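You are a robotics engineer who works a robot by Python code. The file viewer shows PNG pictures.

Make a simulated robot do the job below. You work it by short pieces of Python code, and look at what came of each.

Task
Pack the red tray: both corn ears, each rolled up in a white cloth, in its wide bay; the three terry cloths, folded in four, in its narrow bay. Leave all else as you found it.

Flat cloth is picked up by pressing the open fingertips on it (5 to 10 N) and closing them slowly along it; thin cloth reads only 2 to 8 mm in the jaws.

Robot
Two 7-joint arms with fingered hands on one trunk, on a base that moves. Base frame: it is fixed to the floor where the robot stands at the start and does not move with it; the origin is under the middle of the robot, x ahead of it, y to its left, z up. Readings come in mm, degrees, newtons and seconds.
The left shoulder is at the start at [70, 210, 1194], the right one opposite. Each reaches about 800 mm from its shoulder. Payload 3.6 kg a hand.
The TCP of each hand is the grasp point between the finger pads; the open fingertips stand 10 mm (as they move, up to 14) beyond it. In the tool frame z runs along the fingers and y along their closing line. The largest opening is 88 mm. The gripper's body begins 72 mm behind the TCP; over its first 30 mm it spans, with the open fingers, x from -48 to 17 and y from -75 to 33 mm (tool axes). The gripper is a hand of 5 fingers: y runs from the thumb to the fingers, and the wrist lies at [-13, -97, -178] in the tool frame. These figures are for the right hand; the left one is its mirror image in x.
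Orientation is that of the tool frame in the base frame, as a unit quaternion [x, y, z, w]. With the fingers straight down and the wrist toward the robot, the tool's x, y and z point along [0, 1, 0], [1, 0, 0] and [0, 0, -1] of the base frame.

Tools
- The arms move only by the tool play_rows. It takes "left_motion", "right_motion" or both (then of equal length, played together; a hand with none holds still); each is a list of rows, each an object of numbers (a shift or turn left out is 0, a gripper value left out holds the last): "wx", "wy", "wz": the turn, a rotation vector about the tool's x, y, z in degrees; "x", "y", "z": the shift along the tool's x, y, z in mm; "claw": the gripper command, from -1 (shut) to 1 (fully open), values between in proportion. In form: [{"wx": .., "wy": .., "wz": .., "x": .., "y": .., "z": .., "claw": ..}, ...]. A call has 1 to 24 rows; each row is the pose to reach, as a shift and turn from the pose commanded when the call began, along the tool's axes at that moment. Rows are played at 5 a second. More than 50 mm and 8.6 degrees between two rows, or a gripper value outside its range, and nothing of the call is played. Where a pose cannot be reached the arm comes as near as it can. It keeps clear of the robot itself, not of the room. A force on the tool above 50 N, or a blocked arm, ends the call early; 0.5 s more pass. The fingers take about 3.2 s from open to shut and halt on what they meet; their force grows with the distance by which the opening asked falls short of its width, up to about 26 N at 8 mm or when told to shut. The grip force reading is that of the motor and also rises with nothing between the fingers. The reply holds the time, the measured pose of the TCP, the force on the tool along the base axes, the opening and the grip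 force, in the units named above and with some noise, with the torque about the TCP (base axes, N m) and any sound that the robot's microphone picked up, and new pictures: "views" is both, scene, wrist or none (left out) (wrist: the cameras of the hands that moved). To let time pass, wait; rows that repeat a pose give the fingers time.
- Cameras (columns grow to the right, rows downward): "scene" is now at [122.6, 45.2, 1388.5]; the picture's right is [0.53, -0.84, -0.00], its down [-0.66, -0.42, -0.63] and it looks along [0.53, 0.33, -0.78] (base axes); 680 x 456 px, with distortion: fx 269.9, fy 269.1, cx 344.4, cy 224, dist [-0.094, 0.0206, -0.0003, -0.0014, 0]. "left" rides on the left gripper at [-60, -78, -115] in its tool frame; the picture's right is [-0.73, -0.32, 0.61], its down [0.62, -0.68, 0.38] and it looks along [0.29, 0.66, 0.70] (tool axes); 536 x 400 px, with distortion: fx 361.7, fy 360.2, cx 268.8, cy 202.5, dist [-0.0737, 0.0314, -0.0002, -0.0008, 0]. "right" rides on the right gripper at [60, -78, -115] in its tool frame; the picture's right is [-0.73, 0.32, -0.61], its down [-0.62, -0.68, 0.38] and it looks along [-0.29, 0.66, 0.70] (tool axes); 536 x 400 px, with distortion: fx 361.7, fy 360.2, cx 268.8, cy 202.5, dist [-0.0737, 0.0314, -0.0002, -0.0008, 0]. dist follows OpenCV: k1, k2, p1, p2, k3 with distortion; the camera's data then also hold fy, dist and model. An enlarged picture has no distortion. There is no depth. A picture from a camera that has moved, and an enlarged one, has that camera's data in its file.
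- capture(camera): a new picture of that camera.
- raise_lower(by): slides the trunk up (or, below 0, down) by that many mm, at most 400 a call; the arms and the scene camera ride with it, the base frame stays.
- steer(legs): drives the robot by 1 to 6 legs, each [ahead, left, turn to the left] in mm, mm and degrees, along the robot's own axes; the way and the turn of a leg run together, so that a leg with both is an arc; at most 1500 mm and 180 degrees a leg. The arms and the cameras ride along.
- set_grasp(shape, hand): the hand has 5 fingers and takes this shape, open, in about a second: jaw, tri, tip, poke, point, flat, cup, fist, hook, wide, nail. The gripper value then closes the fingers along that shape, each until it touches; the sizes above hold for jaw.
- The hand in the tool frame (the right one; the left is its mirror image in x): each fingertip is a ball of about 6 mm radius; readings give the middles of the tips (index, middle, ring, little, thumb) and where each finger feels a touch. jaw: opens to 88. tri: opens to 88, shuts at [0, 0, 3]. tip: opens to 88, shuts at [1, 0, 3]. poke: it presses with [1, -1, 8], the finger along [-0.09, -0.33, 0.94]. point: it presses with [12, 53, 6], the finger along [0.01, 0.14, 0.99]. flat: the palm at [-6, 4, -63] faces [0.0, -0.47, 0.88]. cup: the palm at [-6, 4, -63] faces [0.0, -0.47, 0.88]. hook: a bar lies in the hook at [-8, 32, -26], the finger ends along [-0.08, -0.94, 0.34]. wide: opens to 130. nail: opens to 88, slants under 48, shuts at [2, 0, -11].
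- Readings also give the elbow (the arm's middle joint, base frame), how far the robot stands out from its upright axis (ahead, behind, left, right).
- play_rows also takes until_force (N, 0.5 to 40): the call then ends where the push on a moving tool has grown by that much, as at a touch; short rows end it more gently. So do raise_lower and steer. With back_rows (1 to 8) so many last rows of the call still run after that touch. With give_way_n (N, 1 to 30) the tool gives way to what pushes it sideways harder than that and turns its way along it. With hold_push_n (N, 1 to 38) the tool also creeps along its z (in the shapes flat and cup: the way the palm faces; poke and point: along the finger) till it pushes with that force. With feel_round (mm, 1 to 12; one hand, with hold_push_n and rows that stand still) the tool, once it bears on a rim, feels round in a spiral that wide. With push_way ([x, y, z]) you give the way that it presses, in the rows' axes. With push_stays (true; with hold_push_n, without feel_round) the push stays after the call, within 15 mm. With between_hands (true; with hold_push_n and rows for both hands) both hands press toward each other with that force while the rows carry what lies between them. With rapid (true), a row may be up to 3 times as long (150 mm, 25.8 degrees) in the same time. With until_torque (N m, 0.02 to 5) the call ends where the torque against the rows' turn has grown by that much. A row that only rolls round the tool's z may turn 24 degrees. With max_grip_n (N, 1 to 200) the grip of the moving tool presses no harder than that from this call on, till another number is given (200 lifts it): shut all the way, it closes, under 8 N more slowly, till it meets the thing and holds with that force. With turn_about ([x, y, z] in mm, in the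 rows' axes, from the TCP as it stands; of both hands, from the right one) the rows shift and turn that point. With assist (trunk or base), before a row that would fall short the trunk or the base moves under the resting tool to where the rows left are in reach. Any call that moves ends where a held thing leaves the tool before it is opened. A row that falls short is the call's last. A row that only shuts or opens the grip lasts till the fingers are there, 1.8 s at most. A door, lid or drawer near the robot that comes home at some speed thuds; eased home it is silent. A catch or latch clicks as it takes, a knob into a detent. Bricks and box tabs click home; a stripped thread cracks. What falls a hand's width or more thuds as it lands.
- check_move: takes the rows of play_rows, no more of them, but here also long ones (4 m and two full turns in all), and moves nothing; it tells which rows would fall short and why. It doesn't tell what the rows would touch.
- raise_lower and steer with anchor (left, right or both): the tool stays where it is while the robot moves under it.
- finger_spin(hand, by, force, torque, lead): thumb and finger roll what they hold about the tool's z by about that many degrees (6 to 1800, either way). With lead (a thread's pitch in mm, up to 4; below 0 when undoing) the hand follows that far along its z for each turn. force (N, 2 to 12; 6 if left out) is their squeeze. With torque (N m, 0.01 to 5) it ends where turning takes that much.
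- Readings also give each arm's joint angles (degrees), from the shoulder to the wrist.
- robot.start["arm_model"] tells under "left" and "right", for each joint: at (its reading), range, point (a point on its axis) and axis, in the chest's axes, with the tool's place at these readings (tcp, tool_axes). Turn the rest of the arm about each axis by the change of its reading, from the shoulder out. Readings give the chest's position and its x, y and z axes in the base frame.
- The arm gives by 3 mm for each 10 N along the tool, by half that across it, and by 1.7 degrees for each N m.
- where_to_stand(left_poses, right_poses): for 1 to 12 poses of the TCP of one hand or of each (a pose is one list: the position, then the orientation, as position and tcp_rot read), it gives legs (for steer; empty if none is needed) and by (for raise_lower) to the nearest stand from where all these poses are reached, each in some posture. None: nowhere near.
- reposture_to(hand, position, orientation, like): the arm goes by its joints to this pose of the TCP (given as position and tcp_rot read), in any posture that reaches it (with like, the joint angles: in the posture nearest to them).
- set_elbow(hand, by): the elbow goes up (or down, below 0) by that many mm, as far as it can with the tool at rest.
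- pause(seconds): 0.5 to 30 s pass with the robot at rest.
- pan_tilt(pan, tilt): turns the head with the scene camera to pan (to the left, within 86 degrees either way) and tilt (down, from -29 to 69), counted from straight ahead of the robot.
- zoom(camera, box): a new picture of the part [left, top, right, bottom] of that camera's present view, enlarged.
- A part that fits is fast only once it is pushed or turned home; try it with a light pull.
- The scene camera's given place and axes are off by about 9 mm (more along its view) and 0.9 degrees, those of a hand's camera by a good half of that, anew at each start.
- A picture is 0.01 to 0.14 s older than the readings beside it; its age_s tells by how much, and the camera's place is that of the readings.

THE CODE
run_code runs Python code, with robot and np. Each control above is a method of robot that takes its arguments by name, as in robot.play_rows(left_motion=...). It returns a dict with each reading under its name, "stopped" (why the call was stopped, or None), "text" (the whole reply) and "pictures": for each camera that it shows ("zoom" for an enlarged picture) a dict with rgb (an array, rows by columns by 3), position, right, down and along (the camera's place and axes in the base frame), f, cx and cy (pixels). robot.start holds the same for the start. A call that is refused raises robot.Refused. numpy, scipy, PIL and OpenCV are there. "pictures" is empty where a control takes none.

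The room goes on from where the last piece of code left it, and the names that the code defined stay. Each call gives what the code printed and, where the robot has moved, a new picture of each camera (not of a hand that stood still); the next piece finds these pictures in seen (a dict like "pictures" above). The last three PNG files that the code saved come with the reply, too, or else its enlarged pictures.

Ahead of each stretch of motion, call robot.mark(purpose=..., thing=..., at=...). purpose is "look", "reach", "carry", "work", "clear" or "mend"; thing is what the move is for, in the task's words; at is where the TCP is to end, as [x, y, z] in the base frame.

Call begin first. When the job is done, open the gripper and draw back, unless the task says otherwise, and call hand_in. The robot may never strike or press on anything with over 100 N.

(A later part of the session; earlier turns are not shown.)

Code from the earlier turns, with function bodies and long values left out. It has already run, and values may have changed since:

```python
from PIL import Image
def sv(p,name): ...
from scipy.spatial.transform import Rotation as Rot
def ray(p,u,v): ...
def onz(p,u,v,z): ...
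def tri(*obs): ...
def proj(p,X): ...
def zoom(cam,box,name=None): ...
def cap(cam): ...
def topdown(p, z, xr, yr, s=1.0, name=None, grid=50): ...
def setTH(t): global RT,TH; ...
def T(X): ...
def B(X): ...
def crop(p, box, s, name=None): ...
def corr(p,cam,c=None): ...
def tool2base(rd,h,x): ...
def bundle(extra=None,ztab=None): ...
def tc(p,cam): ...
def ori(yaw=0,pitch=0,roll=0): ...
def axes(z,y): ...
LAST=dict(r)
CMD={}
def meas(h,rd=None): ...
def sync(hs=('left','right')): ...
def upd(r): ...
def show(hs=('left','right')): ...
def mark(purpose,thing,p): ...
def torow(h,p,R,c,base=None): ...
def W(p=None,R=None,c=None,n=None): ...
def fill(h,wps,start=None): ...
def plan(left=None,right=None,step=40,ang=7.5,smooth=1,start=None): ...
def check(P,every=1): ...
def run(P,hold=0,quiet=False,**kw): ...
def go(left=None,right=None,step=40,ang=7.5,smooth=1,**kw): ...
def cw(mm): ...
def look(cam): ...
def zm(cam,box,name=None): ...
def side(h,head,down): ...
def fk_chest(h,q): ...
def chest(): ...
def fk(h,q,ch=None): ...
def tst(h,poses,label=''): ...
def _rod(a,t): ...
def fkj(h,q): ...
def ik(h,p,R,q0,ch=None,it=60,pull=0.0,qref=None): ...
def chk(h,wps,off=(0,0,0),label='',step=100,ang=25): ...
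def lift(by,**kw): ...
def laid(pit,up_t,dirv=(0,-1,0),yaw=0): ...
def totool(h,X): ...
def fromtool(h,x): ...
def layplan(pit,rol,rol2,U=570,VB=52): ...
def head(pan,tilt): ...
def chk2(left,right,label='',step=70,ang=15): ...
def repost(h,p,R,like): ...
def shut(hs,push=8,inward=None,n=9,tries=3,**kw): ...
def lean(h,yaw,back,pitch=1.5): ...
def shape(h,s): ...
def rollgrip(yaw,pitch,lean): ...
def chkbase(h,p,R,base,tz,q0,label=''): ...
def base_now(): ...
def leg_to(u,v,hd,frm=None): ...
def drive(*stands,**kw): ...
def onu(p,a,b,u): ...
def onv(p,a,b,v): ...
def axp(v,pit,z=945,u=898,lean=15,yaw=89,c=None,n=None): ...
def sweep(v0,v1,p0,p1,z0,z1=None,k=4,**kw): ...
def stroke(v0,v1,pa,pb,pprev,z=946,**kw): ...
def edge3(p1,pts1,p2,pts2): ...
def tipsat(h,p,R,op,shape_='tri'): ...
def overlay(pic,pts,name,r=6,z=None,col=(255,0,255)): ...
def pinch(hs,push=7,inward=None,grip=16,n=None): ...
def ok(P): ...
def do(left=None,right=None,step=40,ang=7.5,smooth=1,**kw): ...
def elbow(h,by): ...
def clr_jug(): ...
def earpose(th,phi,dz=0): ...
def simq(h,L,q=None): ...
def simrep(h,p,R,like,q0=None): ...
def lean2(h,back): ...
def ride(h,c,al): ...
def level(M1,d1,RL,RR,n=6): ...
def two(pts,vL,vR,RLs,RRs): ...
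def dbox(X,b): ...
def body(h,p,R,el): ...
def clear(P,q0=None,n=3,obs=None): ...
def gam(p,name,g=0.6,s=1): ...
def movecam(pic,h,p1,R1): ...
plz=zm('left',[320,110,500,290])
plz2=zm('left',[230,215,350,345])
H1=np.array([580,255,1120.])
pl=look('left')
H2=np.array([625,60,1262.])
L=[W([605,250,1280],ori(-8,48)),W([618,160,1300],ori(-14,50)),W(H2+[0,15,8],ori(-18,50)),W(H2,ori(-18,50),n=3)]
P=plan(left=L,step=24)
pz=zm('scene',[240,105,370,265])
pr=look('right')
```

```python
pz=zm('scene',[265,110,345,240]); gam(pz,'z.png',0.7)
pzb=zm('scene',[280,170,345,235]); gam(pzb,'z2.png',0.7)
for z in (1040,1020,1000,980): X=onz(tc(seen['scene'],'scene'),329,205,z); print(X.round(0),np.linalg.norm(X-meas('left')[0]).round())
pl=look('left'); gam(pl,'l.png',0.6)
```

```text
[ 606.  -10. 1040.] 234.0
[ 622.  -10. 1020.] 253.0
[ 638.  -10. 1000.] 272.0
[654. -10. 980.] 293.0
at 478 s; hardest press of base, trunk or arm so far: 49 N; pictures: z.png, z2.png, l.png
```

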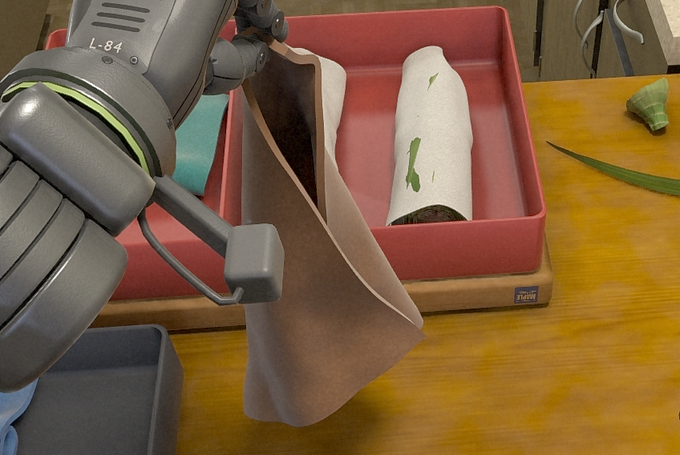

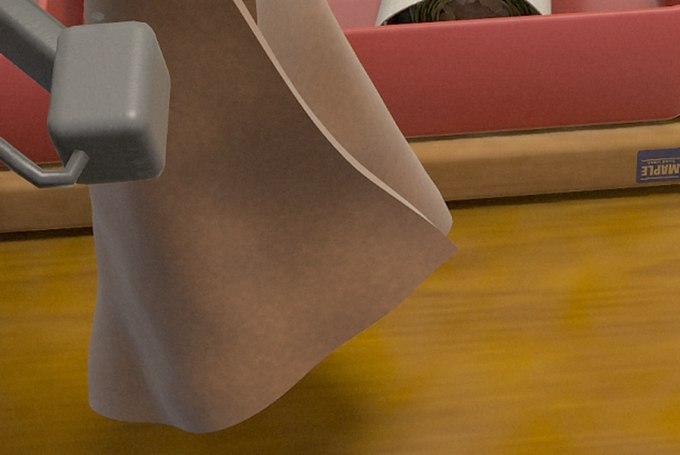

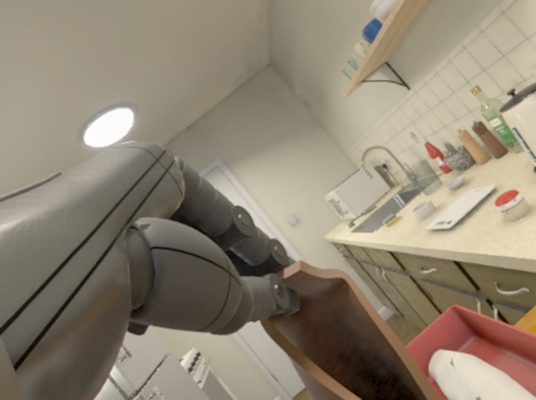

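```python
Rr=side('right',88,18); pre=np.array([605,-115,1045.])
P=plan(right=[W(pre,Rr,cw(30))]); print(ok(P)); clear(P)
S=simq('right',P['right']); print(S[-1])
assert ok(P); mark('reach','brown terry cloth corner',[618,5,1030]); r=run(P,hold=1)
pr=look('right'); gam(pr,'r.png',0.7,1.4)
pz=zm('scene',[275,150,365,240]); gam(pz,'z.png',0.7)
```

```text
True
right [(('wrist', 'jug'), 66), (('fore0.2', 'jug'), 85), (('heel', 'jug'), 95)]
(array([ 50.7,  55.7, -85.8,  97.8,  49.8,  10.3,  91. ]), np.float64(0.023132411483183086), array([ 306.9, -457.8, 1220.2]))
right joints allow a turn about the tool's z of: [140.0, -80.0] / hardest press of base, trunk or arm so far: 49 N / stops so far: 1
right: p=[ 604.3 -116.4 1045.9] z=[0.03, 0.95, -0.31] y=[1.0, -0.03, -0.0] F=[ 2.1 -2.2 -3.6] w=28.4 gf=0.1 q=[50.6, 56.3, -85.8, 98.4, 49.6, 10.5, 91.3] elbow=[ 303.4 -458.8 1222. ]
t 480.6 stopped None trunk z 1343.7
at 481 s; hardest press of base, trunk or arm so far: 49 N; pictures: scene, right, r.png, z.png
```

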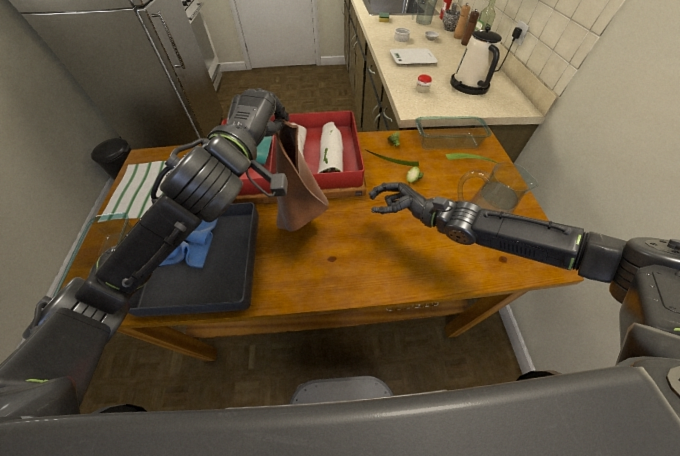

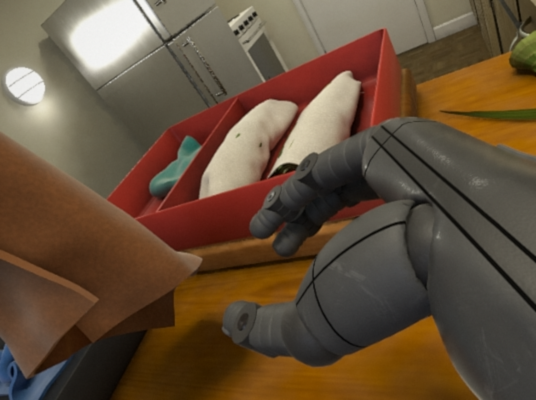

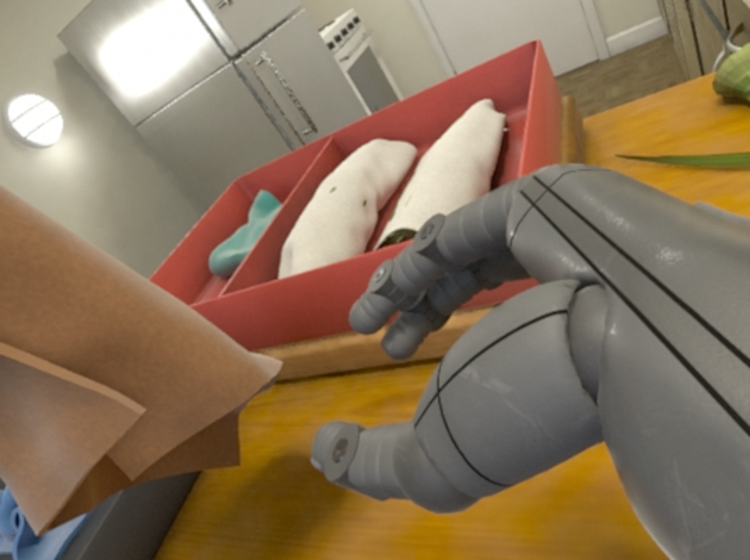

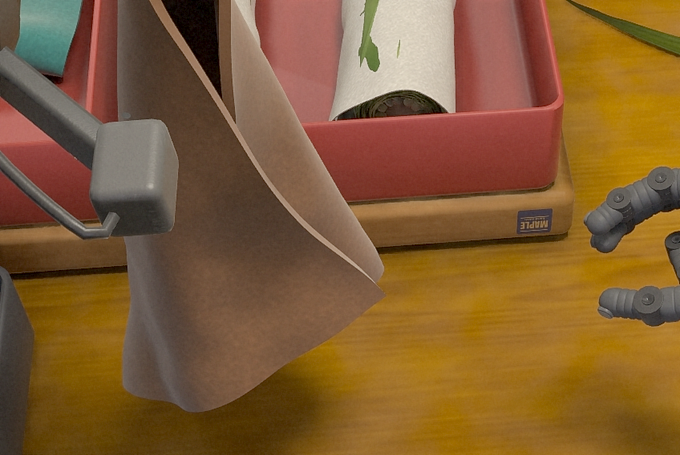

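```python
s=1/1.4
S_=lambda L:[(a*s,b*s) for a,b in L]
print('corner',tri((pz,383,294),(pr,146*s,410*s)))
print('bulge',tri((pz,383,275),(pr,281*s,366*s)))
print(edge3(pz,[(360,272),(330,248),(300,220),(270,185),(240,135)],pr,S_([(146,410),(100,387),(50,365),(0,347)])))
print(edge3(pz,[(360,312),(330,337),(300,356),(265,380),(230,402)],pr,S_([(146,410),(105,455),(75,490),(45,530)])))
print('left',meas('left')[0])
```

```text
corner (array([ 596.9,   -8.6, 1046.4]), [3.1, 3.1])
bulge (array([653.5,  -9. , 997. ]), [7.4, 7.4])
[(array([ 601.2,    1.3, 1053.1]), 0.0), (array([ 600.2,   13.4, 1072.4]), 0.0), (array([ 595. ,   24.2, 1098. ]), 0.0), (array([ 604.2,   37. , 1100.4]), 7.0), (array([ 615.2,   49.4, 1105.5]), 17.2)]
[(array([ 583.8,    2.2, 1046.1]), 0.1), (array([ 573.9,   16.3, 1041.6]), 0.0), (array([ 568.4,   30.4, 1036.2]), 0.1), (array([ 561.1,   46.9, 1029.4]), 0.1), (array([ 555.7,   63.7, 1022.1]), 0.6)]
left [ 623.6   60.1 1263.5]
at 481 s; hardest press of base, trunk or arm so far: 49 N; pictures: none, as the robot has not moved
```

```python
Rr=side('right',100,22)
Gr=np.array([597,-8,1045.])+16*np.array([0,0.55,0.83])+15*np.array([-0.62,0.75,-0.2])
pre=Gr-50*Rr.apply([0,0,1]); print(Gr,pre)
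P=plan(right=[W(pre,Rr,cw(34)),W(Gr,n=4)]); print(ok(P)); clear(P)
S=simq('right',P['right']); print(S[-1])
save=dict(CMD); CMD['right']=(Gr,Rr)
RL=axes((0.72,-0.25,-0.65),(0.3,0.95,0)); RR=ori(0,35,15)
L,R_=level([590,-45,1160],[0,218,0],RL,RR)
P2=plan(L,R_,step=20,ang=5); CMD.update(save)
for h,q0 in (('left',None),('right',S[-1][0])):
    SS=simq(h,P2[h],q0)
    for q,e,el in SS[::4]+SS[-1:]: print(h,q,round(e,1),el)
```

```text
[ 587.7   12.1 1055.3] [ 595.8  -33.6 1074. ]
True
right [(('wrist', 'jug'), 84), (('fore0.2', 'jug'), 91), (('fore0.4', 'jug'), 120)]
(array([ 57.8,  40.8, -90.2,  97.5,  44.1,  -0.2,  94.4]), np.float64(0.00036555071810701186), array([ 366.3, -399.1, 1209.2]))
left [ 36.3  33.2 -40.4 132.7  -3.9 -64.6  51.8] 0.0 [ 330.7  351.8 1141.6]
left [ 30.   24.6 -38.  133.7 -15.7 -75.4  62.2] 0.0 [ 317.8  311.3 1107.4]
left [ 20.8   9.4 -32.5 132.8 -28.8 -81.   64.9] 0.0 [ 285.9  234.4 1067.2]
left [ 12.4  -7.8 -27.8 130.1 -42.6 -81.   68.4] 0.0 [ 244.1  144.8 1054.2]
left [  6.7 -21.3 -25.2 126.1 -53.7 -81.   78.2] 0.0 [ 213.1   77.  1067.5]
left [  4.1 -23.  -25.  124.2 -55.9 -81.   87.4] 8.4 [ 200.5   68.8 1068.9]
right [ 54.8  42.9 -85.5 100.4  41.9  -4.7  92.3] 0.0 [ 354.7 -408.2 1204.1]
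right [ 45.5  49.2 -71.5 111.1  29.2 -19.4  91.2] 0.0 [ 317.8 -435.1 1194.9]
right [ 41.8  54.2 -65.1 120.2  17.8 -31.3  92.3] 0.0 [ 296.4 -454.2 1201.9]
right [ 41.3  58.  -62.4 127.6   8.9 -42.7  91.7] 0.0 [ 285.2 -467.3 1213.6]
right [ 42.6  59.9 -61.8 133.5   1.6 -54.3  88.4] 0.0 [ 282.6 -473.3 1223. ]
right [ 43.6  60.1 -61.9 135.8  -1.9 -60.   85.8] 0.0 [ 284.1 -473.9 1225.9]
at 481 s; hardest press of base, trunk or arm so far: 49 N; pictures: scene
```

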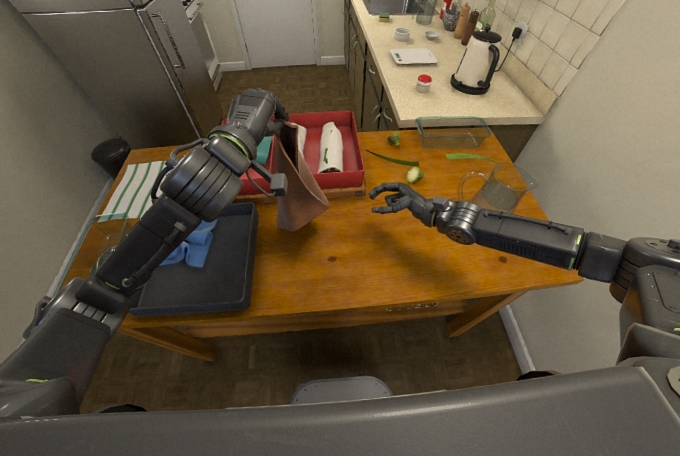

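```python
CMD['right']=(Gr,Rr)
for zz,yy in [((0.71,-0.5,-0.5),(0,0.71,-0.71)),((0.75,-0.55,-0.37),(0.25,0.7,-0.65)),((0.68,-0.6,-0.42),(0.5,0.8,-0.3)),((0.6,-0.6,-0.52),(0.55,0.8,-0.2))]:
    RL=axes(zz,yy)
    L,R_=level([610,-25,1155],[0,218,0],RL,RR)
    P2=plan(L,R_,step=20,ang=5)
    SS=simq('left',P2['left'])
    print(zz,np.round(RL.as_matrix()[:,1],2),len(SS))
    for q,e,el in SS[len(SS)//2:len(SS)//2+1]+SS[-1:]: print('   ',q,round(e,1),el)
CMD.update(save)
```

```text
(0.71, -0.5, -0.5) [ 0.   0.7 -0.7] 28
    [ 14.8 -23.  -12.2 130.1 -32.6 -81.   57.2] 0.8 [ 253.2   74.4 1080.3]
    [  5.2 -23.   -8.4 122.6 -25.4 -81.  114.9] 60.2 [ 208.3   76.2 1066.9]
(0.75, -0.55, -0.37) [ 0.2  0.7 -0.6] 26
    [ 16.   -2.7 -18.4 132.2 -19.4 -81.   71.8] 0.0 [ 265.5  176.3 1057.4]
    [  5.4 -23.   -8.3 127.1 -22.8 -81.  106.4] 22.2 [ 209.5   76.3 1067.1]
(0.68, -0.6, -0.42) [ 0.5  0.8 -0.3] 20
    [ 21.   18.  -27.2 133.  -10.4 -77.1  80.6] 0.0 [ 284.5  282.3 1076.8]
    [  7.8  -7.9 -14.4 129.9 -16.4 -81.   95.6] 0.0 [ 223.5  150.8 1047.6]
(0.6, -0.6, -0.52) [ 0.6  0.8 -0.2] 19
    [ 24.3  20.9 -28.8 132.8  -7.  -79.   76.1] 0.0 [ 298.   296.  1088.5]
    [  8.  -21.   -6.8 129.5 -18.6 -81.   71.9] 0.0 [ 222.5   86.7 1065.5]
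at 481 s; hardest press of base, trunk or arm so far: 49 N; pictures: none, as the robot has not moved
```

```python
def elbq(h,p,R,q,dz):
    q=np.array(q,float); q,e,pts=ik(h,p,R,q); z0=pts[3][2]
    for k in range(200):
        pp,RRm,_,J=fkj(h,q); n=np.linalg.svd(J)[2][-1]
        best=None
        for sg in (1,-1):
            q1,e1,p1=ik(h,p,R,q+sg*n*1.5)
            if best is None or np.sign(dz)*p1[3][2]>np.sign(dz)*best[2][3][2]: best=(q1,e1,p1)
        q=best[0]
        if abs(best[2][3][2]-z0)>=abs(dz): break
    return q,best[2][3]
for dz in (60,110):
  qe,el=elbq('left',*CMD['left'],LAST['left_joint angles'],dz); print('dz',dz,qe,el)
  CMD['right']=(Gr,Rr)
  for zz,yy in [((0.75,-0.55,-0.37),(0.25,0.7,-0.65)),((0.68,-0.6,-0.42),(0.5,0.8,-0.3)),((0.8,-0.4,-0.45),(0.3,0.9,-0.3))]:
    RL=axes(zz,yy)
    L,R_=level([615,-15,1150],[0,218,0],RL,RR)
    P2=plan(L,R_,step=20,ang=5)
    SS=simq('left',P2['left'],qe)
    print(zz,np.round(RL.as_matrix()[:,1],2),len(SS))
    for q,e,el in SS[len(SS)//2:len(SS)//2+1]+SS[-1:]: print('   ',q,round(e,1),el)
  CMD.update(save)
```

```text
dz 60 [ 52.8  44.7 -58.1 132.2  -3.  -62.3  66.3] [ 351.8  397.9 1213.7]
(0.75, -0.55, -0.37) [ 0.2  0.7 -0.6] 26
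    [ 16.6   0.2 -18.6 131.9 -17.8 -81.   74.1] 0.0 [ 268.4  191.8 1057.6]
    [  6.4 -23.   -5.8 126.4 -21.3 -81.  104.8] 20.2 [ 214.5   77.4 1067.6]
(0.68, -0.6, -0.42) [ 0.5  0.8 -0.3] 20
    [ 34.1  36.3 -43.4 132.6  -6.  -78.9 103.1] 0.0 [ 317.6  365.3 1141.2]
    [  9.   -2.3 -14.9 129.2 -13.1 -81.   99.9] 0.0 [ 229.9  180.3 1045.7]
(0.8, -0.4, -0.45) [ 0.3  0.9 -0.3] 22
    [ 22.6  18.7 -33.7 131.6 -22.6 -81.   89.2] 0.0 [ 290.5  283.2 1080.1]
    [  7.2 -15.9 -17.2 125.9 -37.1 -81.  102.6] 0.0 [ 218.7  107.7 1057. ]
dz 110 [ 66.4  48.9 -73.2 132.2  -4.3 -63.   78.2] [ 362.3  412.6 1262.4]
(0.75, -0.55, -0.37) [ 0.2  0.7 -0.6] 26
    [ 16.6   0.2 -18.6 131.9 -17.8 -81.   74.1] 0.0 [ 268.4  191.8 1057.6]
    [  6.4 -23.   -5.8 126.4 -21.3 -81.  104.8] 20.2 [ 214.5   77.4 1067.6]
(0.68, -0.6, -0.42) [ 0.5  0.8 -0.3] 20
    [ 48.7  45.1 -60.1 132.6  -3.  -80.1 118. ] 0.0 [ 340.7  399.2 1200. ]
    [  9.   -2.3 -14.9 129.2 -13.1 -81.   99.9] 0.0 [ 229.9  180.3 1045.7]
(0.8, -0.4, -0.45) [ 0.3  0.9 -0.3] 22
    [ 22.6  18.7 -33.7 131.6 -22.6 -81.   89.2] 0.0 [ 290.5  283.2 1080.1]
    [  7.2 -15.9 -17.2 125.9 -37.1 -81.  102.6] 0.0 [ 218.7  107.7 1057. ]
at 481 s; hardest press of base, trunk or arm so far: 49 N; pictures: none, as the robot has not moved
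```

```python
CMD['right']=(Gr,Rr)
for hd,dn in [(-40,25),(-45,15),(-30,20),(-55,25)]:
  for tw in (50,70,90,110):
    RL=ori(hd,90-dn)*Rot.from_euler('z',-tw,degrees=True)
    L,R_=level([635,-10,1140],[0,218,0],RL,RR)
    P2=plan(L,R_,step=20,ang=5)
    SS=simq('left',P2['left'])
    print(hd,dn,tw,np.round(RL.as_matrix()[:,1],2),SS[-1][0],round(SS[-1][1],1),SS[-1][2])
CMD.update(save)
```

```text
-40 25 50 [0.7 0.4 0.6] [  4.1  22.1 -21.  119.7 -17.2 -29.1  81.3] 0.0 [ 202.3  305.5 1058.4]
-40 25 70 [0.7 0.6 0.3] [  5.2  16.  -20.8 123.  -16.5 -46.3  90.4] 0.0 [ 208.5  274.8 1049.9]
-40 25 90 [0.6 0.8 0. ] [  7.8   9.1 -19.5 124.6 -14.5 -63.3  98. ] 0.0 [ 223.2  238.9 1046. ]
-40 25 110 [ 0.5  0.8 -0.3] [ 11.6   1.2 -16.1 124.4 -12.5 -79.1 104.9] 0.0 [ 243.5  198.3 1048.9]
-45 15 50 [0.7 0.4 0.6] [  1.   18.4 -16.1 113.8 -14.2 -10.4  80.4] 0.0 [ 187.4  289.  1050.7]
-45 15 70 [0.7 0.6 0.3] [  1.   14.6 -16.2 119.  -12.1 -28.2  90.3] 0.0 [ 187.4  269.3 1045.5]
-45 15 90 [0.7 0.7 0. ] [  2.9  10.2 -15.4 122.8  -7.9 -46.5  98.4] 0.0 [ 198.1  246.5 1042.4]
-45 15 110 [ 0.6  0.7 -0.3] [  6.5   4.3 -12.8 124.6  -3.1 -64.4 105.5] 0.0 [ 217.2  216.7 1042.7]
-30 20 50 [0.6 0.6 0.6] [ -0.5   9.7 -18.8 118.3 -39.9 -27.7  90.7] 0.0 [ 179.3  242.7 1039.8]
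-30 20 70 [0.6 0.8 0.3] [  1.4   6.  -20.8 121.  -36.7 -44.2  99.3] 0.0 [ 189.1  222.  1038.5]
-30 20 90 [0.5 0.9 0. ] [  4.2   0.7 -20.4 122.8 -32.  -59.7 106.1] 0.0 [ 204.1  193.7 1039.8]
-30 20 110 [ 0.4  0.9 -0.3] [  7.8  -5.8 -17.4 123.3 -27.2 -73.9 112.2] 0.0 [ 223.   160.1 1046.1]
-55 25 50 [0.8 0.2 0.6] [ 10.4  36.  -25.2 114.8   8.6 -16.2  72.7] 0.0 [ 226.6  370.1 1097.3]
-55 25 70 [0.8 0.4 0.3] [  8.8  28.8 -20.9 120.    8.8 -35.6  81.9] 0.0 [ 223.6  338.6 1077.5]
-55 25 90 [0.8 0.6 0. ] [ 10.3  20.9 -17.5 123.    9.5 -55.5  90.4] 0.0 [ 233.6  301.2 1063.8]
-55 25 110 [ 0.7  0.7 -0.3] [ 13.8  12.1 -13.6 123.4  10.2 -74.8  98.2] 0.0 [ 253.7  257.5 1057.9]
at 481 s; hardest press of base, trunk or arm so far: 49 N; pictures: none, as the robot has not moved
```

```python
assert np.allclose(CMD['right'][0],save['right'][0])
P=plan(right=[W(pre,Rr,cw(34)),W(Gr,n=4)]); assert ok(P)
r=run(P,hold=1)
pr=look('right'); gam(pr,'r.png',0.7,1.4)
pz=zm('scene',[285,165,365,235]); gam(pz,'z.png',0.7)
```

```text
right joints allow a turn about the tool's z of: [140.0, -90.0] / hardest press of base, trunk or arm so far: 49 N / stops so far: 1
right: p=[ 586.9   11.6 1056. ] z=[-0.16, 0.91, -0.38] y=[0.98, 0.17, -0.0] F=[ 2.2 -1.5 -2.6] w=33.1 gf=0.1 q=[57.4, 41.3, -89.7, 98.3, 44.4, -0.6, 93.9] elbow=[ 362.2 -400.3 1210. ]
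t 483.3 stopped None trunk z 1343.7
at 484 s; hardest press of base, trunk or arm so far: 49 N; pictures: scene, right, r.png, z.png
```

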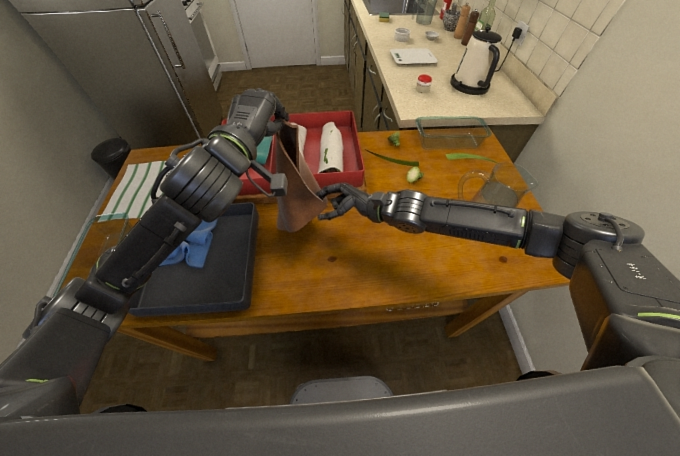

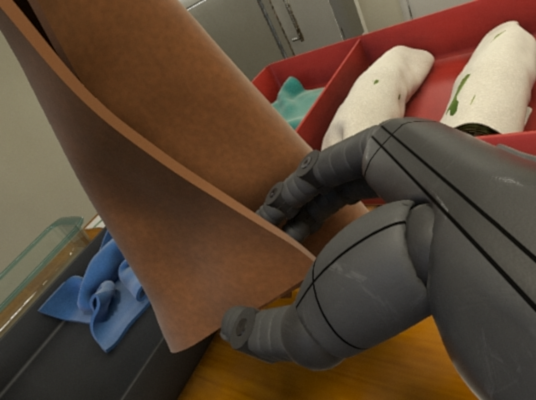

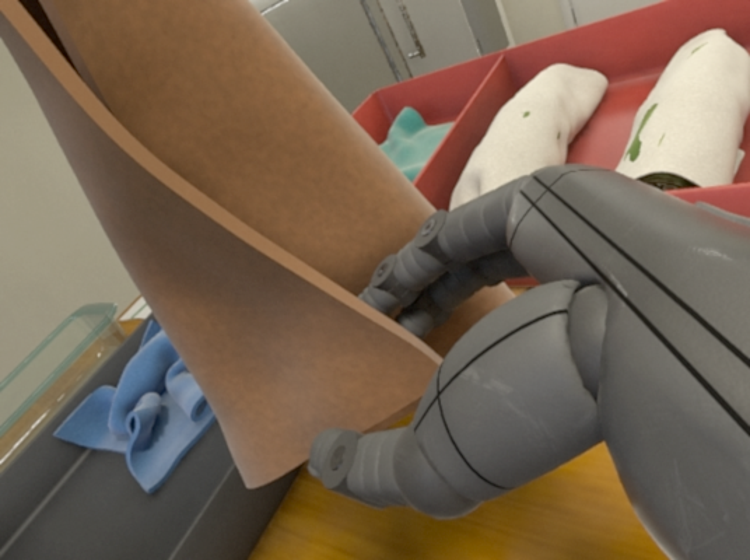

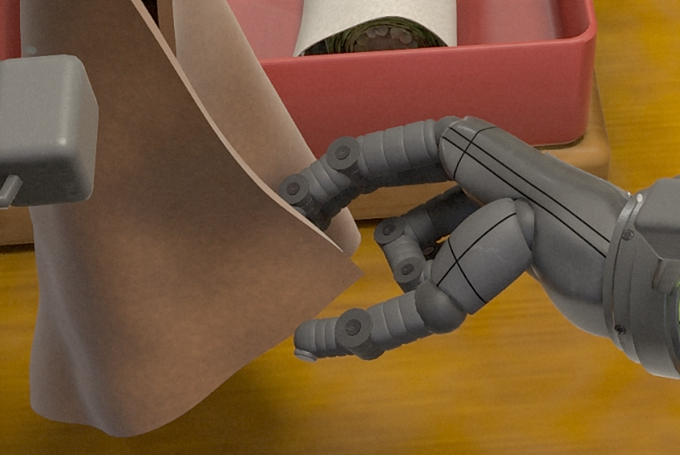

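```python
r=shut(['right'],0,n=8,max_grip_n=16)
pr=look('right'); gam(pr,'r.png',0.7,1.4)
print(np.linalg.norm(meas('left')[0]-meas('right')[0]))
RL=ori(-25,62)*Rot.from_euler('z',-85,degrees=True); RR=ori(0,35,15)
L,R_=level([610,-35,1150],[0,212,0],RL,RR)
P=plan(L,R_,step=20,ang=5); print(ok(P),len(P['left'])); clear(P)
for h in P:
    SS=simq(h,P[h])
    for q,e,el in SS[::5]+SS[-1:]: print(h,q,round(e,1),el)
qL=simq('left',P['left'])[-1][0]
for p_,R1 in [((690,75,1005),axes((0.62,-0.3,-0.72),(0.3,0.95,0))),((605,75,900),axes((0.5,-0.3,-0.8),(0.2,0.95,-0.2)))]:
    qL,e,pts=ik('left',p_,R1,qL); print(p_,qL,e,pts[3])
```

```text
shut: None [('right', 0.0, 15.8)]
right: p=[ 587.    11.4 1056.2] z=[-0.16, 0.91, -0.38] y=[0.98, 0.17, -0.0] F=[ 2.6 -1.6 -2.3] w=0.0 gf=15.8 q=[57.4, 41.3, -89.6, 98.3, 44.3, -0.6, 93.9] elbow=[ 362.2 -400.3 1209. ]
t 487.9 stopped None trunk z 1343.7
215.98613381418724
True 17
left [(('fore1.0', 'bin'), 156), (('fore0.8', 'bin'), 163), (('fore0.6', 'bin'), 176)]
right [(('fore0.4', 'jug'), 133), (('fore0.2', 'jug'), 135), (('fore0.6', 'jug'), 149)]
left [ 35.7  33.6 -40.  132.5  -3.7 -63.1  52.2] 0.0 [ 328.6  354.3 1140.7]
left [ 24.7  24.4 -34.9 132.8 -17.5 -68.5  67.7] 0.0 [ 296.   312.2 1093.5]
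left [ 15.6  13.4 -32.2 130.7 -30.1 -72.3  83.1] 0.0 [ 260.   256.2 1059.4]
left [  8.6   1.7 -30.7 126.3 -40.3 -74.8  99.9] 0.0 [ 225.3  194.7 1043.8]
left [  7.4  -0.6 -30.3 125.2 -41.9 -75.1 103.4] 0.0 [ 219.1  182.7 1042.9]
right [ 54.5  43.  -85.1 100.6  42.   -5.1  91.8] 0.0 [ 354.3 -408.2 1203.7]
right [ 44.   50.2 -68.5 113.4  24.6 -24.3  91.1] 0.0 [ 312.6 -438.4 1194.5]
right [ 42.1  54.7 -63.2 123.3  10.5 -40.3  90.9] 0.0 [ 296.8 -455.4 1204.7]
right [ 43.9  55.8 -62.7 130.   -0.6 -56.2  86.2] 0.0 [ 298.1 -459.3 1212.9]
right [ 44.5  55.6 -63.  130.9  -2.7 -59.3  84.8] 0.0 [ 299.8 -458.6 1213.8]
(690, 75, 1005) [ 18.2  -6.1 -22.7  90.3 -35.9 -73.1 108.4] 0.000531902900570281 [ 275.1  156.6 1063.4]
(605, 75, 900) [  6.   -7.8 -21.6  89.8 -36.5 -75.1 116. ] 0.00035301143650306327 [ 213.2  148.2 1045.8]
at 488 s; hardest press of base, trunk or arm so far: 49 N; pictures: scene, right, r.png
```

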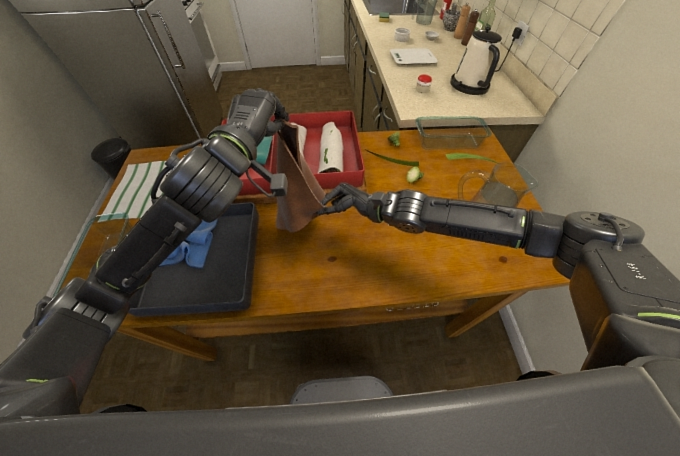

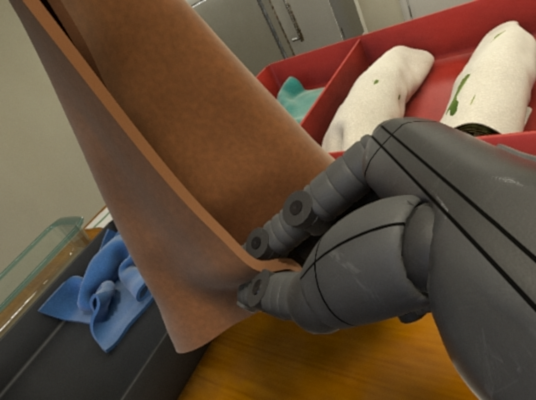

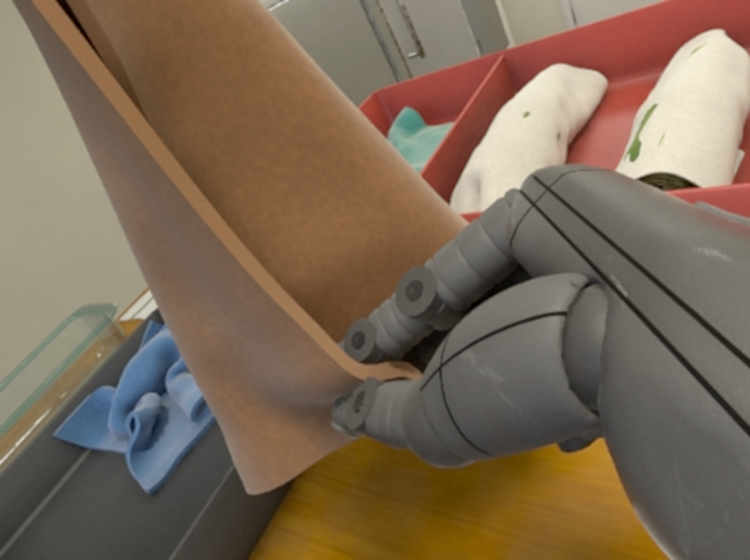

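```python
RL=ori(-28,64)*Rot.from_euler('z',-85,degrees=True)
L,R_=level([612,-12,1152],[0,212,0],RL,RR)
P=plan(L,R_,step=20,ang=5); assert ok(P)
mark('work','brown terry cloth',[612,-12,1152])
r=run(P,hold=3)
pz=zm('scene',[245,140,415,275]); gam(pz,'z.png',0.7)
pl=look('left'); gam(pl,'l.png',0.7)
```

```text
left_mean force: [1.14, -3.4, 1.95] / right_mean force: [1.91, -0.94, -1.81] / left joints allow a turn about the tool's z of: [340.0, -10.0] / right joints allow a turn about the tool's z of: [20.0, -330.0] / hardest press of base, trunk or arm so far: 49 N / stops so far: 1
left: p=[ 610.9   94.1 1152.5] z=[0.79, -0.42, -0.44] y=[0.5, 0.86, 0.08] F=[ 0.1 -3.5  2.1] w=0.0 gf=15.6 q=[5.7, 4.0, -26.2, 128.4, -34.7, -70.9, 102.3] elbow=[ 209.6  209.6 1042. ]
right: p=[ 610.6 -119.  1152.9] z=[0.56, 0.26, -0.79] y=[0.82, -0.0, 0.57] F=[ 1.8 -1.1 -2.4] w=0.0 gf=16.0 q=[46.4, 51.3, -64.9, 130.6, -3.5, -63.3, 84.4] elbow=[ 314. -443. 1207.]
t 492.2 stopped None trunk z 1344.3
at 493 s; hardest press of base, trunk or arm so far: 49 N; pictures: scene, right, left, z.png, l.png
```

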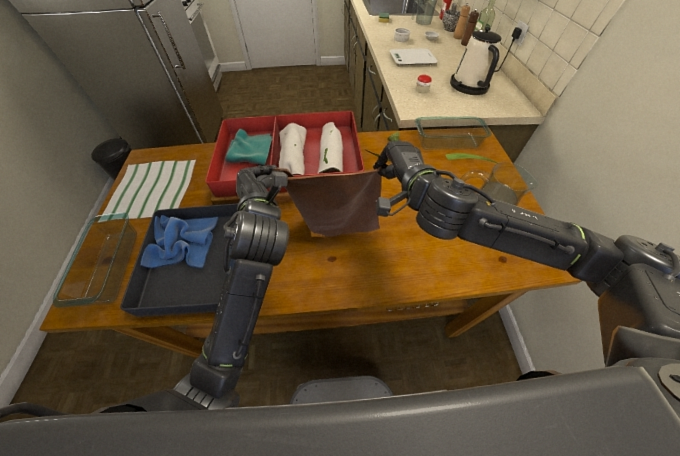

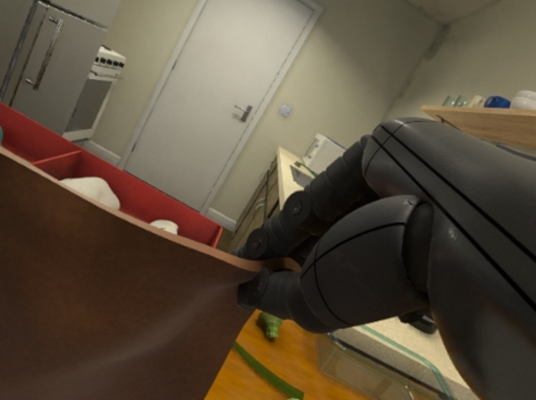

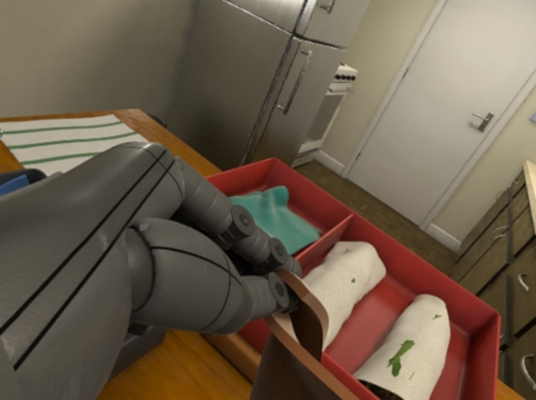

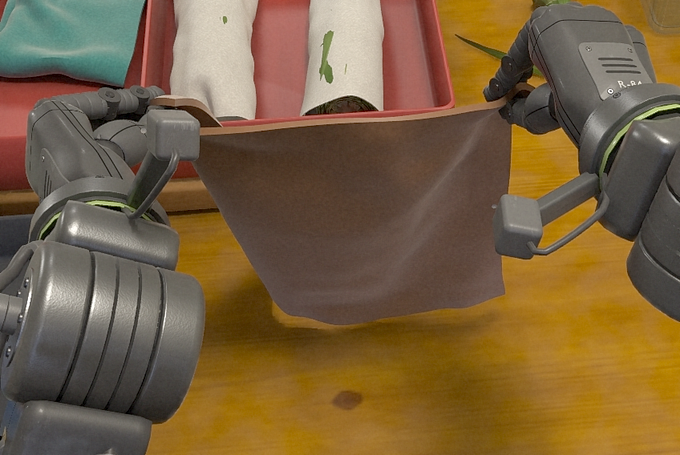

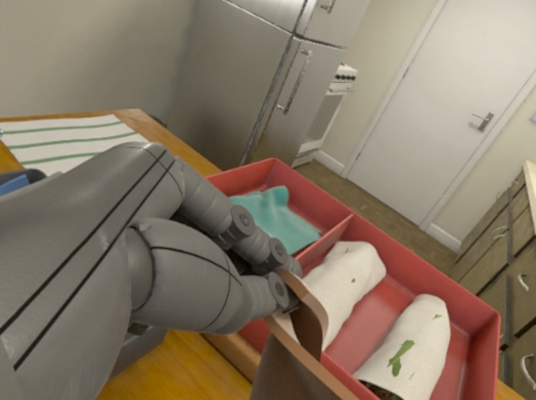

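```python
RL1=ori(-25,60)*Rot.from_euler('z',-85,degrees=True)
RL2=axes((0.68,-0.3,-0.67),(0.35,0.93,0)); RL3=axes((0.5,-0.15,-0.85),(0.25,0.97,0))
L=[W([675,96,1138],RL1),W([690,96,1112],RL1),W([640,98,1075],RL1),W([550,104,990],RL2),W([462,110,905],RL3)]
R_=[W([675,-117,1138],ori(0,35,15)),W([690,-117,1112]),W([640,-115,1075]),W([550,-111,990],ori(0,32,15)),W([462,-108,900],ori(0,28,15))]
P=plan(L,R_,step=18,ang=5); print(ok(P),len(P['left'])); clear(P)
for h in P:
    SS=simq(h,P[h])
    for q,e,el in SS[::5]+SS[-1:]: print(h,q,round(e,1),el)
```

```text
True 23
left [(('knuck', 'table'), 53), (('knuck', 'bin'), 53), (('palm', 'table'), 68)]
right [(('palm', 'table'), 55), (('knuck', 'table'), 59), (('heel', 'table'), 85)]
left [  8.6   3.2 -25.3 124.1 -34.1 -70.6 102.3] 0.0 [ 225.9  204.5 1044.9]
left [ 13.5   1.6 -23.8 109.3 -35.5 -65.4 106.5] 0.0 [ 251.6  196.6 1052.2]
left [  0.5   3.1 -26.  115.7 -41.  -65.5 110.5] 0.0 [ 183.   203.9 1037.8]
left [ -9.4   2.4 -27.4 117.9 -44.6 -70.3 112.5] 0.0 [ 129.4  199.7 1037.4]
left [-16.5   0.6 -29.3 115.3 -50.3 -76.3 114.1] 0.0 [  91.3  188.9 1043.2]
left [-18.8  -0.3 -29.7 113.2 -52.2 -78.4 115.2] 0.0 [  79.4  184.2 1046.1]
right [ 47.5  49.5 -65.1 126.   -2.7 -60.6  83.6] 0.0 [ 323.3 -436.9 1204.8]
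right [ 46.7  44.  -66.  111.4  -6.6 -50.8  84.6] 0.0 [ 335.3 -414.8 1188.4]
right [ 34.8  46.6 -67.6 118.3 -20.2 -53.6  91.5] 0.0 [ 293.7 -425.2 1161.1]
right [ 23.7  47.4 -70.5 120.  -33.5 -55.   98.3] 0.0 [ 253.8 -427.9 1139.2]
right [ 14.1  46.5 -73.9 116.7 -46.1 -55.4 106.1] 0.0 [ 217.5 -423.8 1121.4]
right [ 10.8  45.6 -75.3 114.2 -50.9 -55.5 109.6] 0.0 [ 204.2 -420.2 1114.9]
at 494 s; hardest press of base, trunk or arm so far: 49 N; pictures: scene
```

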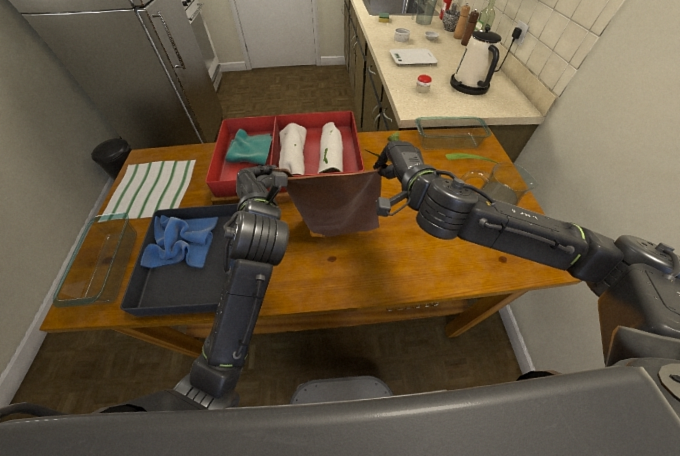

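```python
RL2=axes((0.68,-0.35,-0.64),(0.45,0.89,0)); RL3=axes((0.55,-0.28,-0.79),(0.4,0.9,0))
L=[W([680,96,1138],RL1),W([698,96,1112],RL1),W([650,98,1075],RL1),W([560,103,990],RL2),W([476,108,903],RL3)]
R_=[W([680,-117,1138],ori(0,35,15)),W([698,-117,1112]),W([650,-115,1075]),W([560,-111,990],ori(0,32,15)),W([476,-108,898],ori(0,28,15))]
P=plan(L,R_,step=18,ang=5); assert ok(P); clear(P); print(simq('left',P['left'])[-1])
mark('mend','brown terry cloth',[476,0,900])
r=run(P,hold=1)
pz=zm('scene',[250,190,420,310]); gam(pz,'z.png',0.7)
pl=look('left'); gam(pl,'l.png',0.7)
```

```text
left [(('knuck', 'bin'), 42), (('knuck', 'table'), 44), (('palm', 'table'), 59)]
right [(('palm', 'table'), 52), (('knuck', 'table'), 57), (('heel', 'table'), 76)]
(array([-19.7,   6.4, -29.4, 114.1, -47. , -66.4, 115.9]), np.float64(0.00015312315017041762), array([  74.8,  220. , 1047.6]))
left joints allow a turn about the tool's z of: [200.0, -30.0] / right joints allow a turn about the tool's z of: [80.0, -270.0] / hardest press of base, trunk or arm so far: 49 N / stops so far: 1
left: p=[474.8 108.3 904. ] z=[0.55, -0.28, -0.79] y=[0.43, 0.9, -0.03] F=[-0.1 -3.   1.7] w=0.0 gf=15.8 q=[-17.6, 10.1, -32.7, 114.5, -45.5, -69.9, 118.9] elbow=[  84.   239.3 1047. ]
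right: p=[ 474.7 -108.6  898. ] z=[0.45, 0.26, -0.85] y=[0.88, -0.0, 0.47] F=[ 2.1 -1.5 -1.1] w=0.0 gf=15.7 q=[11.9, 44.9, -74.5, 112.6, -49.6, -54.2, 109.4] elbow=[ 208.2 -416.8 1114. ]
t 498.7 stopped None trunk z 1344.3
at 499 s; hardest press of base, trunk or arm so far: 49 N; pictures: scene, right, left, z.png, l.png
```

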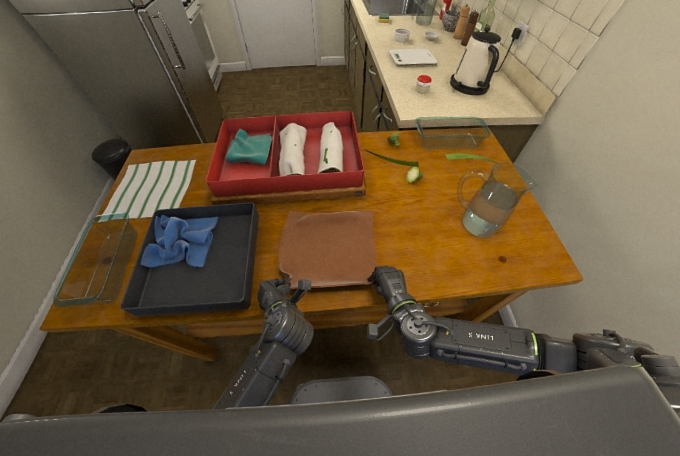

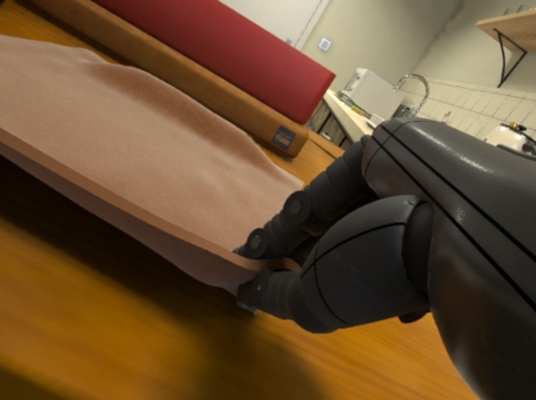

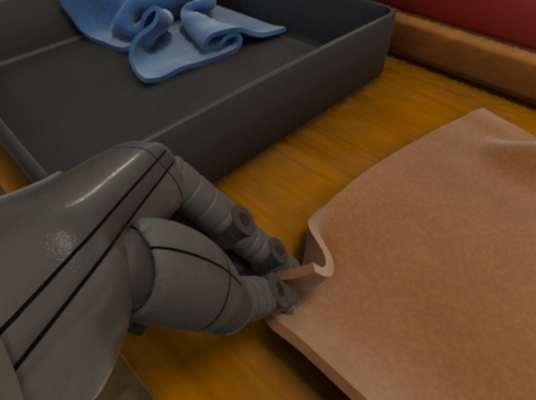

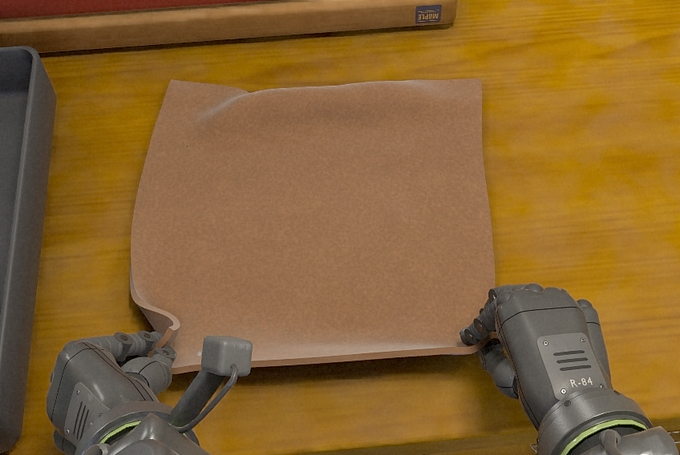

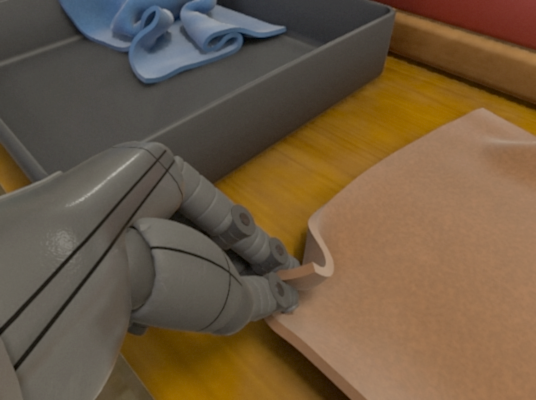

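```python
L=[W([474,112,903],c=cw(24),n=4),W([458,128,925],c=cw(28),n=3),W([465,125,960],ori(15,12,-5),cw(28)),W([470,120,945],ori(0,6,-3),cw(28))]
P=plan(left=L,step=25); assert ok(P); clear(P); print(simq('left',P['left'])[-1])
mark('mend','brown terry cloth corner',[470,115,882])
r=run(P,hold=1)
pz=zm('scene',[250,190,420,310]); gam(pz,'z.png',0.7)
pl=look('left'); gam(pl,'l.png',0.7)
im=topdown(pz,872,(420,760),(-180,200),2.0,None); Image.fromarray(im).save('t.png')
```

```text
left [(('knuck', 'bin'), 32), (('knuck', 'table'), 44), (('palm', 'bin'), 57)]
(array([ -0.2,  37.4, -42.7, 128. ,  -7. , -72.1,  57.7]), np.float64(0.005653037993318381), array([ 173.8,  370.5, 1088.8]))
left joints allow a turn about the tool's z of: [300.0, -40.0] / hardest press of base, trunk or arm so far: 49 N / stops so far: 1
left: p=[469.4 120.  945.6] z=[0.1, -0.05, -0.99] y=[0.99, 0.0, 0.1] F=[-0.3 -0.6  0.5] w=28.1 gf=0.0 q=[-9.7, 26.3, -30.5, 128.5, -8.7, -70.8, 42.8] elbow=[ 130.3  324.  1063. ]
t 503.4 stopped None trunk z 1344.1
at 503 s; hardest press of base, trunk or arm so far: 49 N; pictures: scene, left, z.png, l.png, t.png
```

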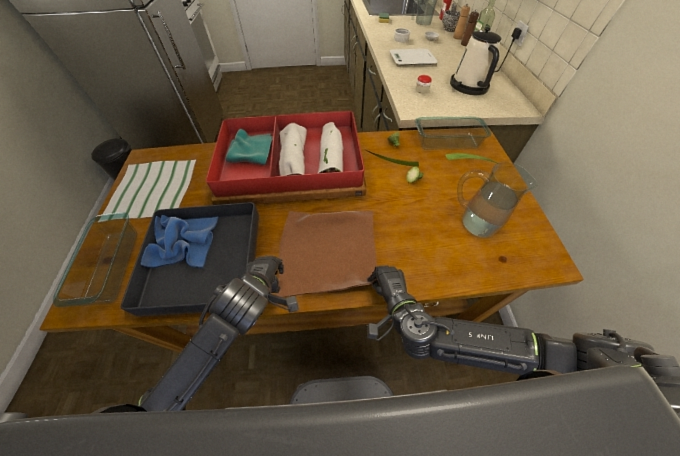

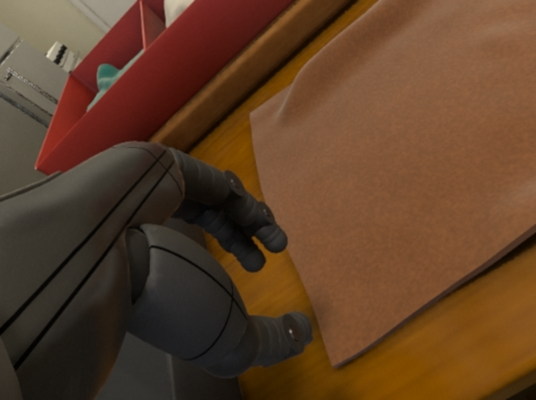

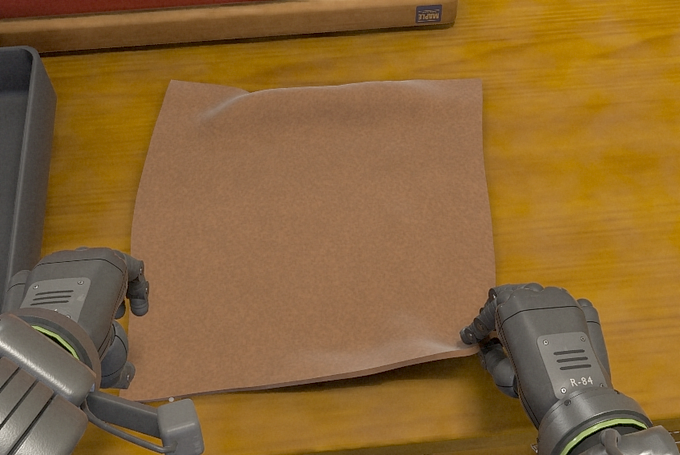

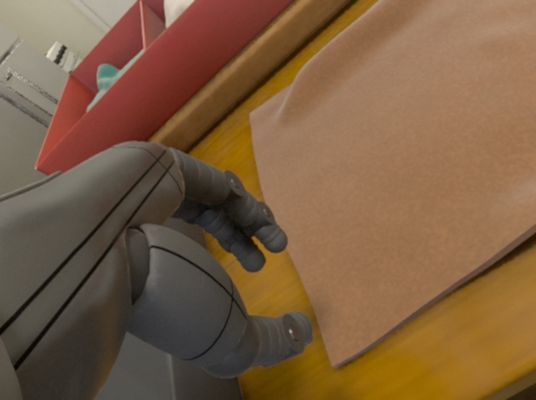

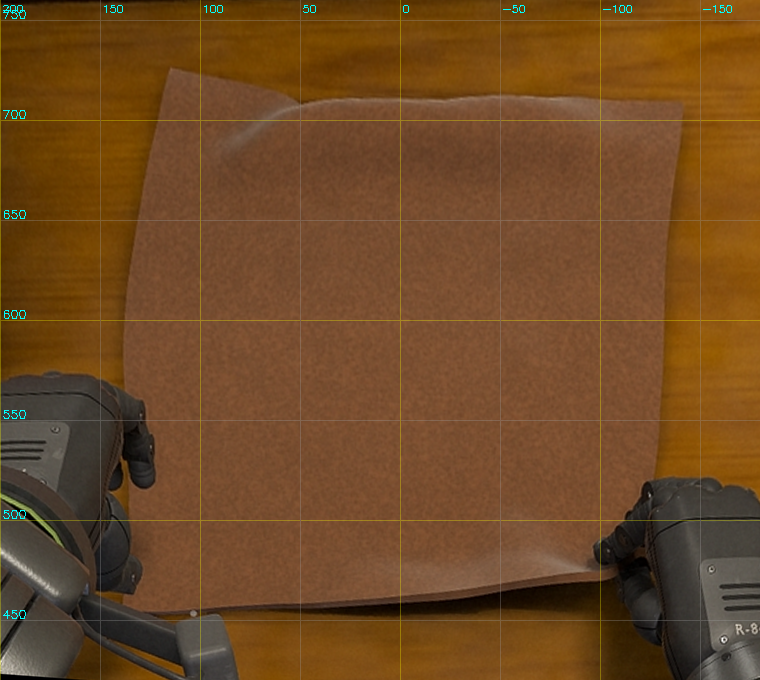

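```python
c1=onz(pl,335,366,872); print(c1,onz(pl,310,310,872),onz(pl,400,322,872))
G=np.array([c1[0]+26,c1[1]-17,885.]); print(G)
P=plan(left=[W(G+[0,0,12],ori(0,1.5)),W(G,n=2)],step=25); assert ok(P); clear(P)
r=run(P,quiet=True)
r=pinch(['left'],push=7,grip=16)
pl=look('left'); gam(pl,'l.png',0.7)
```

```text
[454.7 138.  872. ] [492.3 139.1 872. ] [456.6  94.7 872. ]
[480.7 121.  885. ]
left [(('knuck', 'bin'), 33), (('palm', 'bin'), 44), (('knuck', 'table'), 58)]
left joints allow a turn about the tool's z of: [260.0, -40.0] / hardest press of base, trunk or arm so far: 49 N / stops so far: 1
left resync 3.2 0.3
left_mean force: [0.02, 0.42, 3.87] / right_mean force: [1.99, -0.87, -1.43] / left joints allow a turn about the tool's z of: [260.0, -40.0] / hardest press of base, trunk or arm so far: 49 N / stops so far: 1
touch [('left', np.float64(882.0), 7.8)]
shut: None [('left', 0.0, 15.6)]
left: p=[480.  120.4 882.6] z=[0.03, 0.0, -1.0] y=[1.0, -0.0, 0.03] F=[-0.1  0.4  7.6] w=0.0 gf=15.6 q=[-6.9, 23.2, -32.3, 115.1, -9.3, -66.1, 41.9] elbow=[ 143.2  306.9 1055. ]
t 509.0 stopped None trunk z 1344.1
at 509 s; hardest press of base, trunk or arm so far: 49 N; pictures: scene, left, l.png
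```

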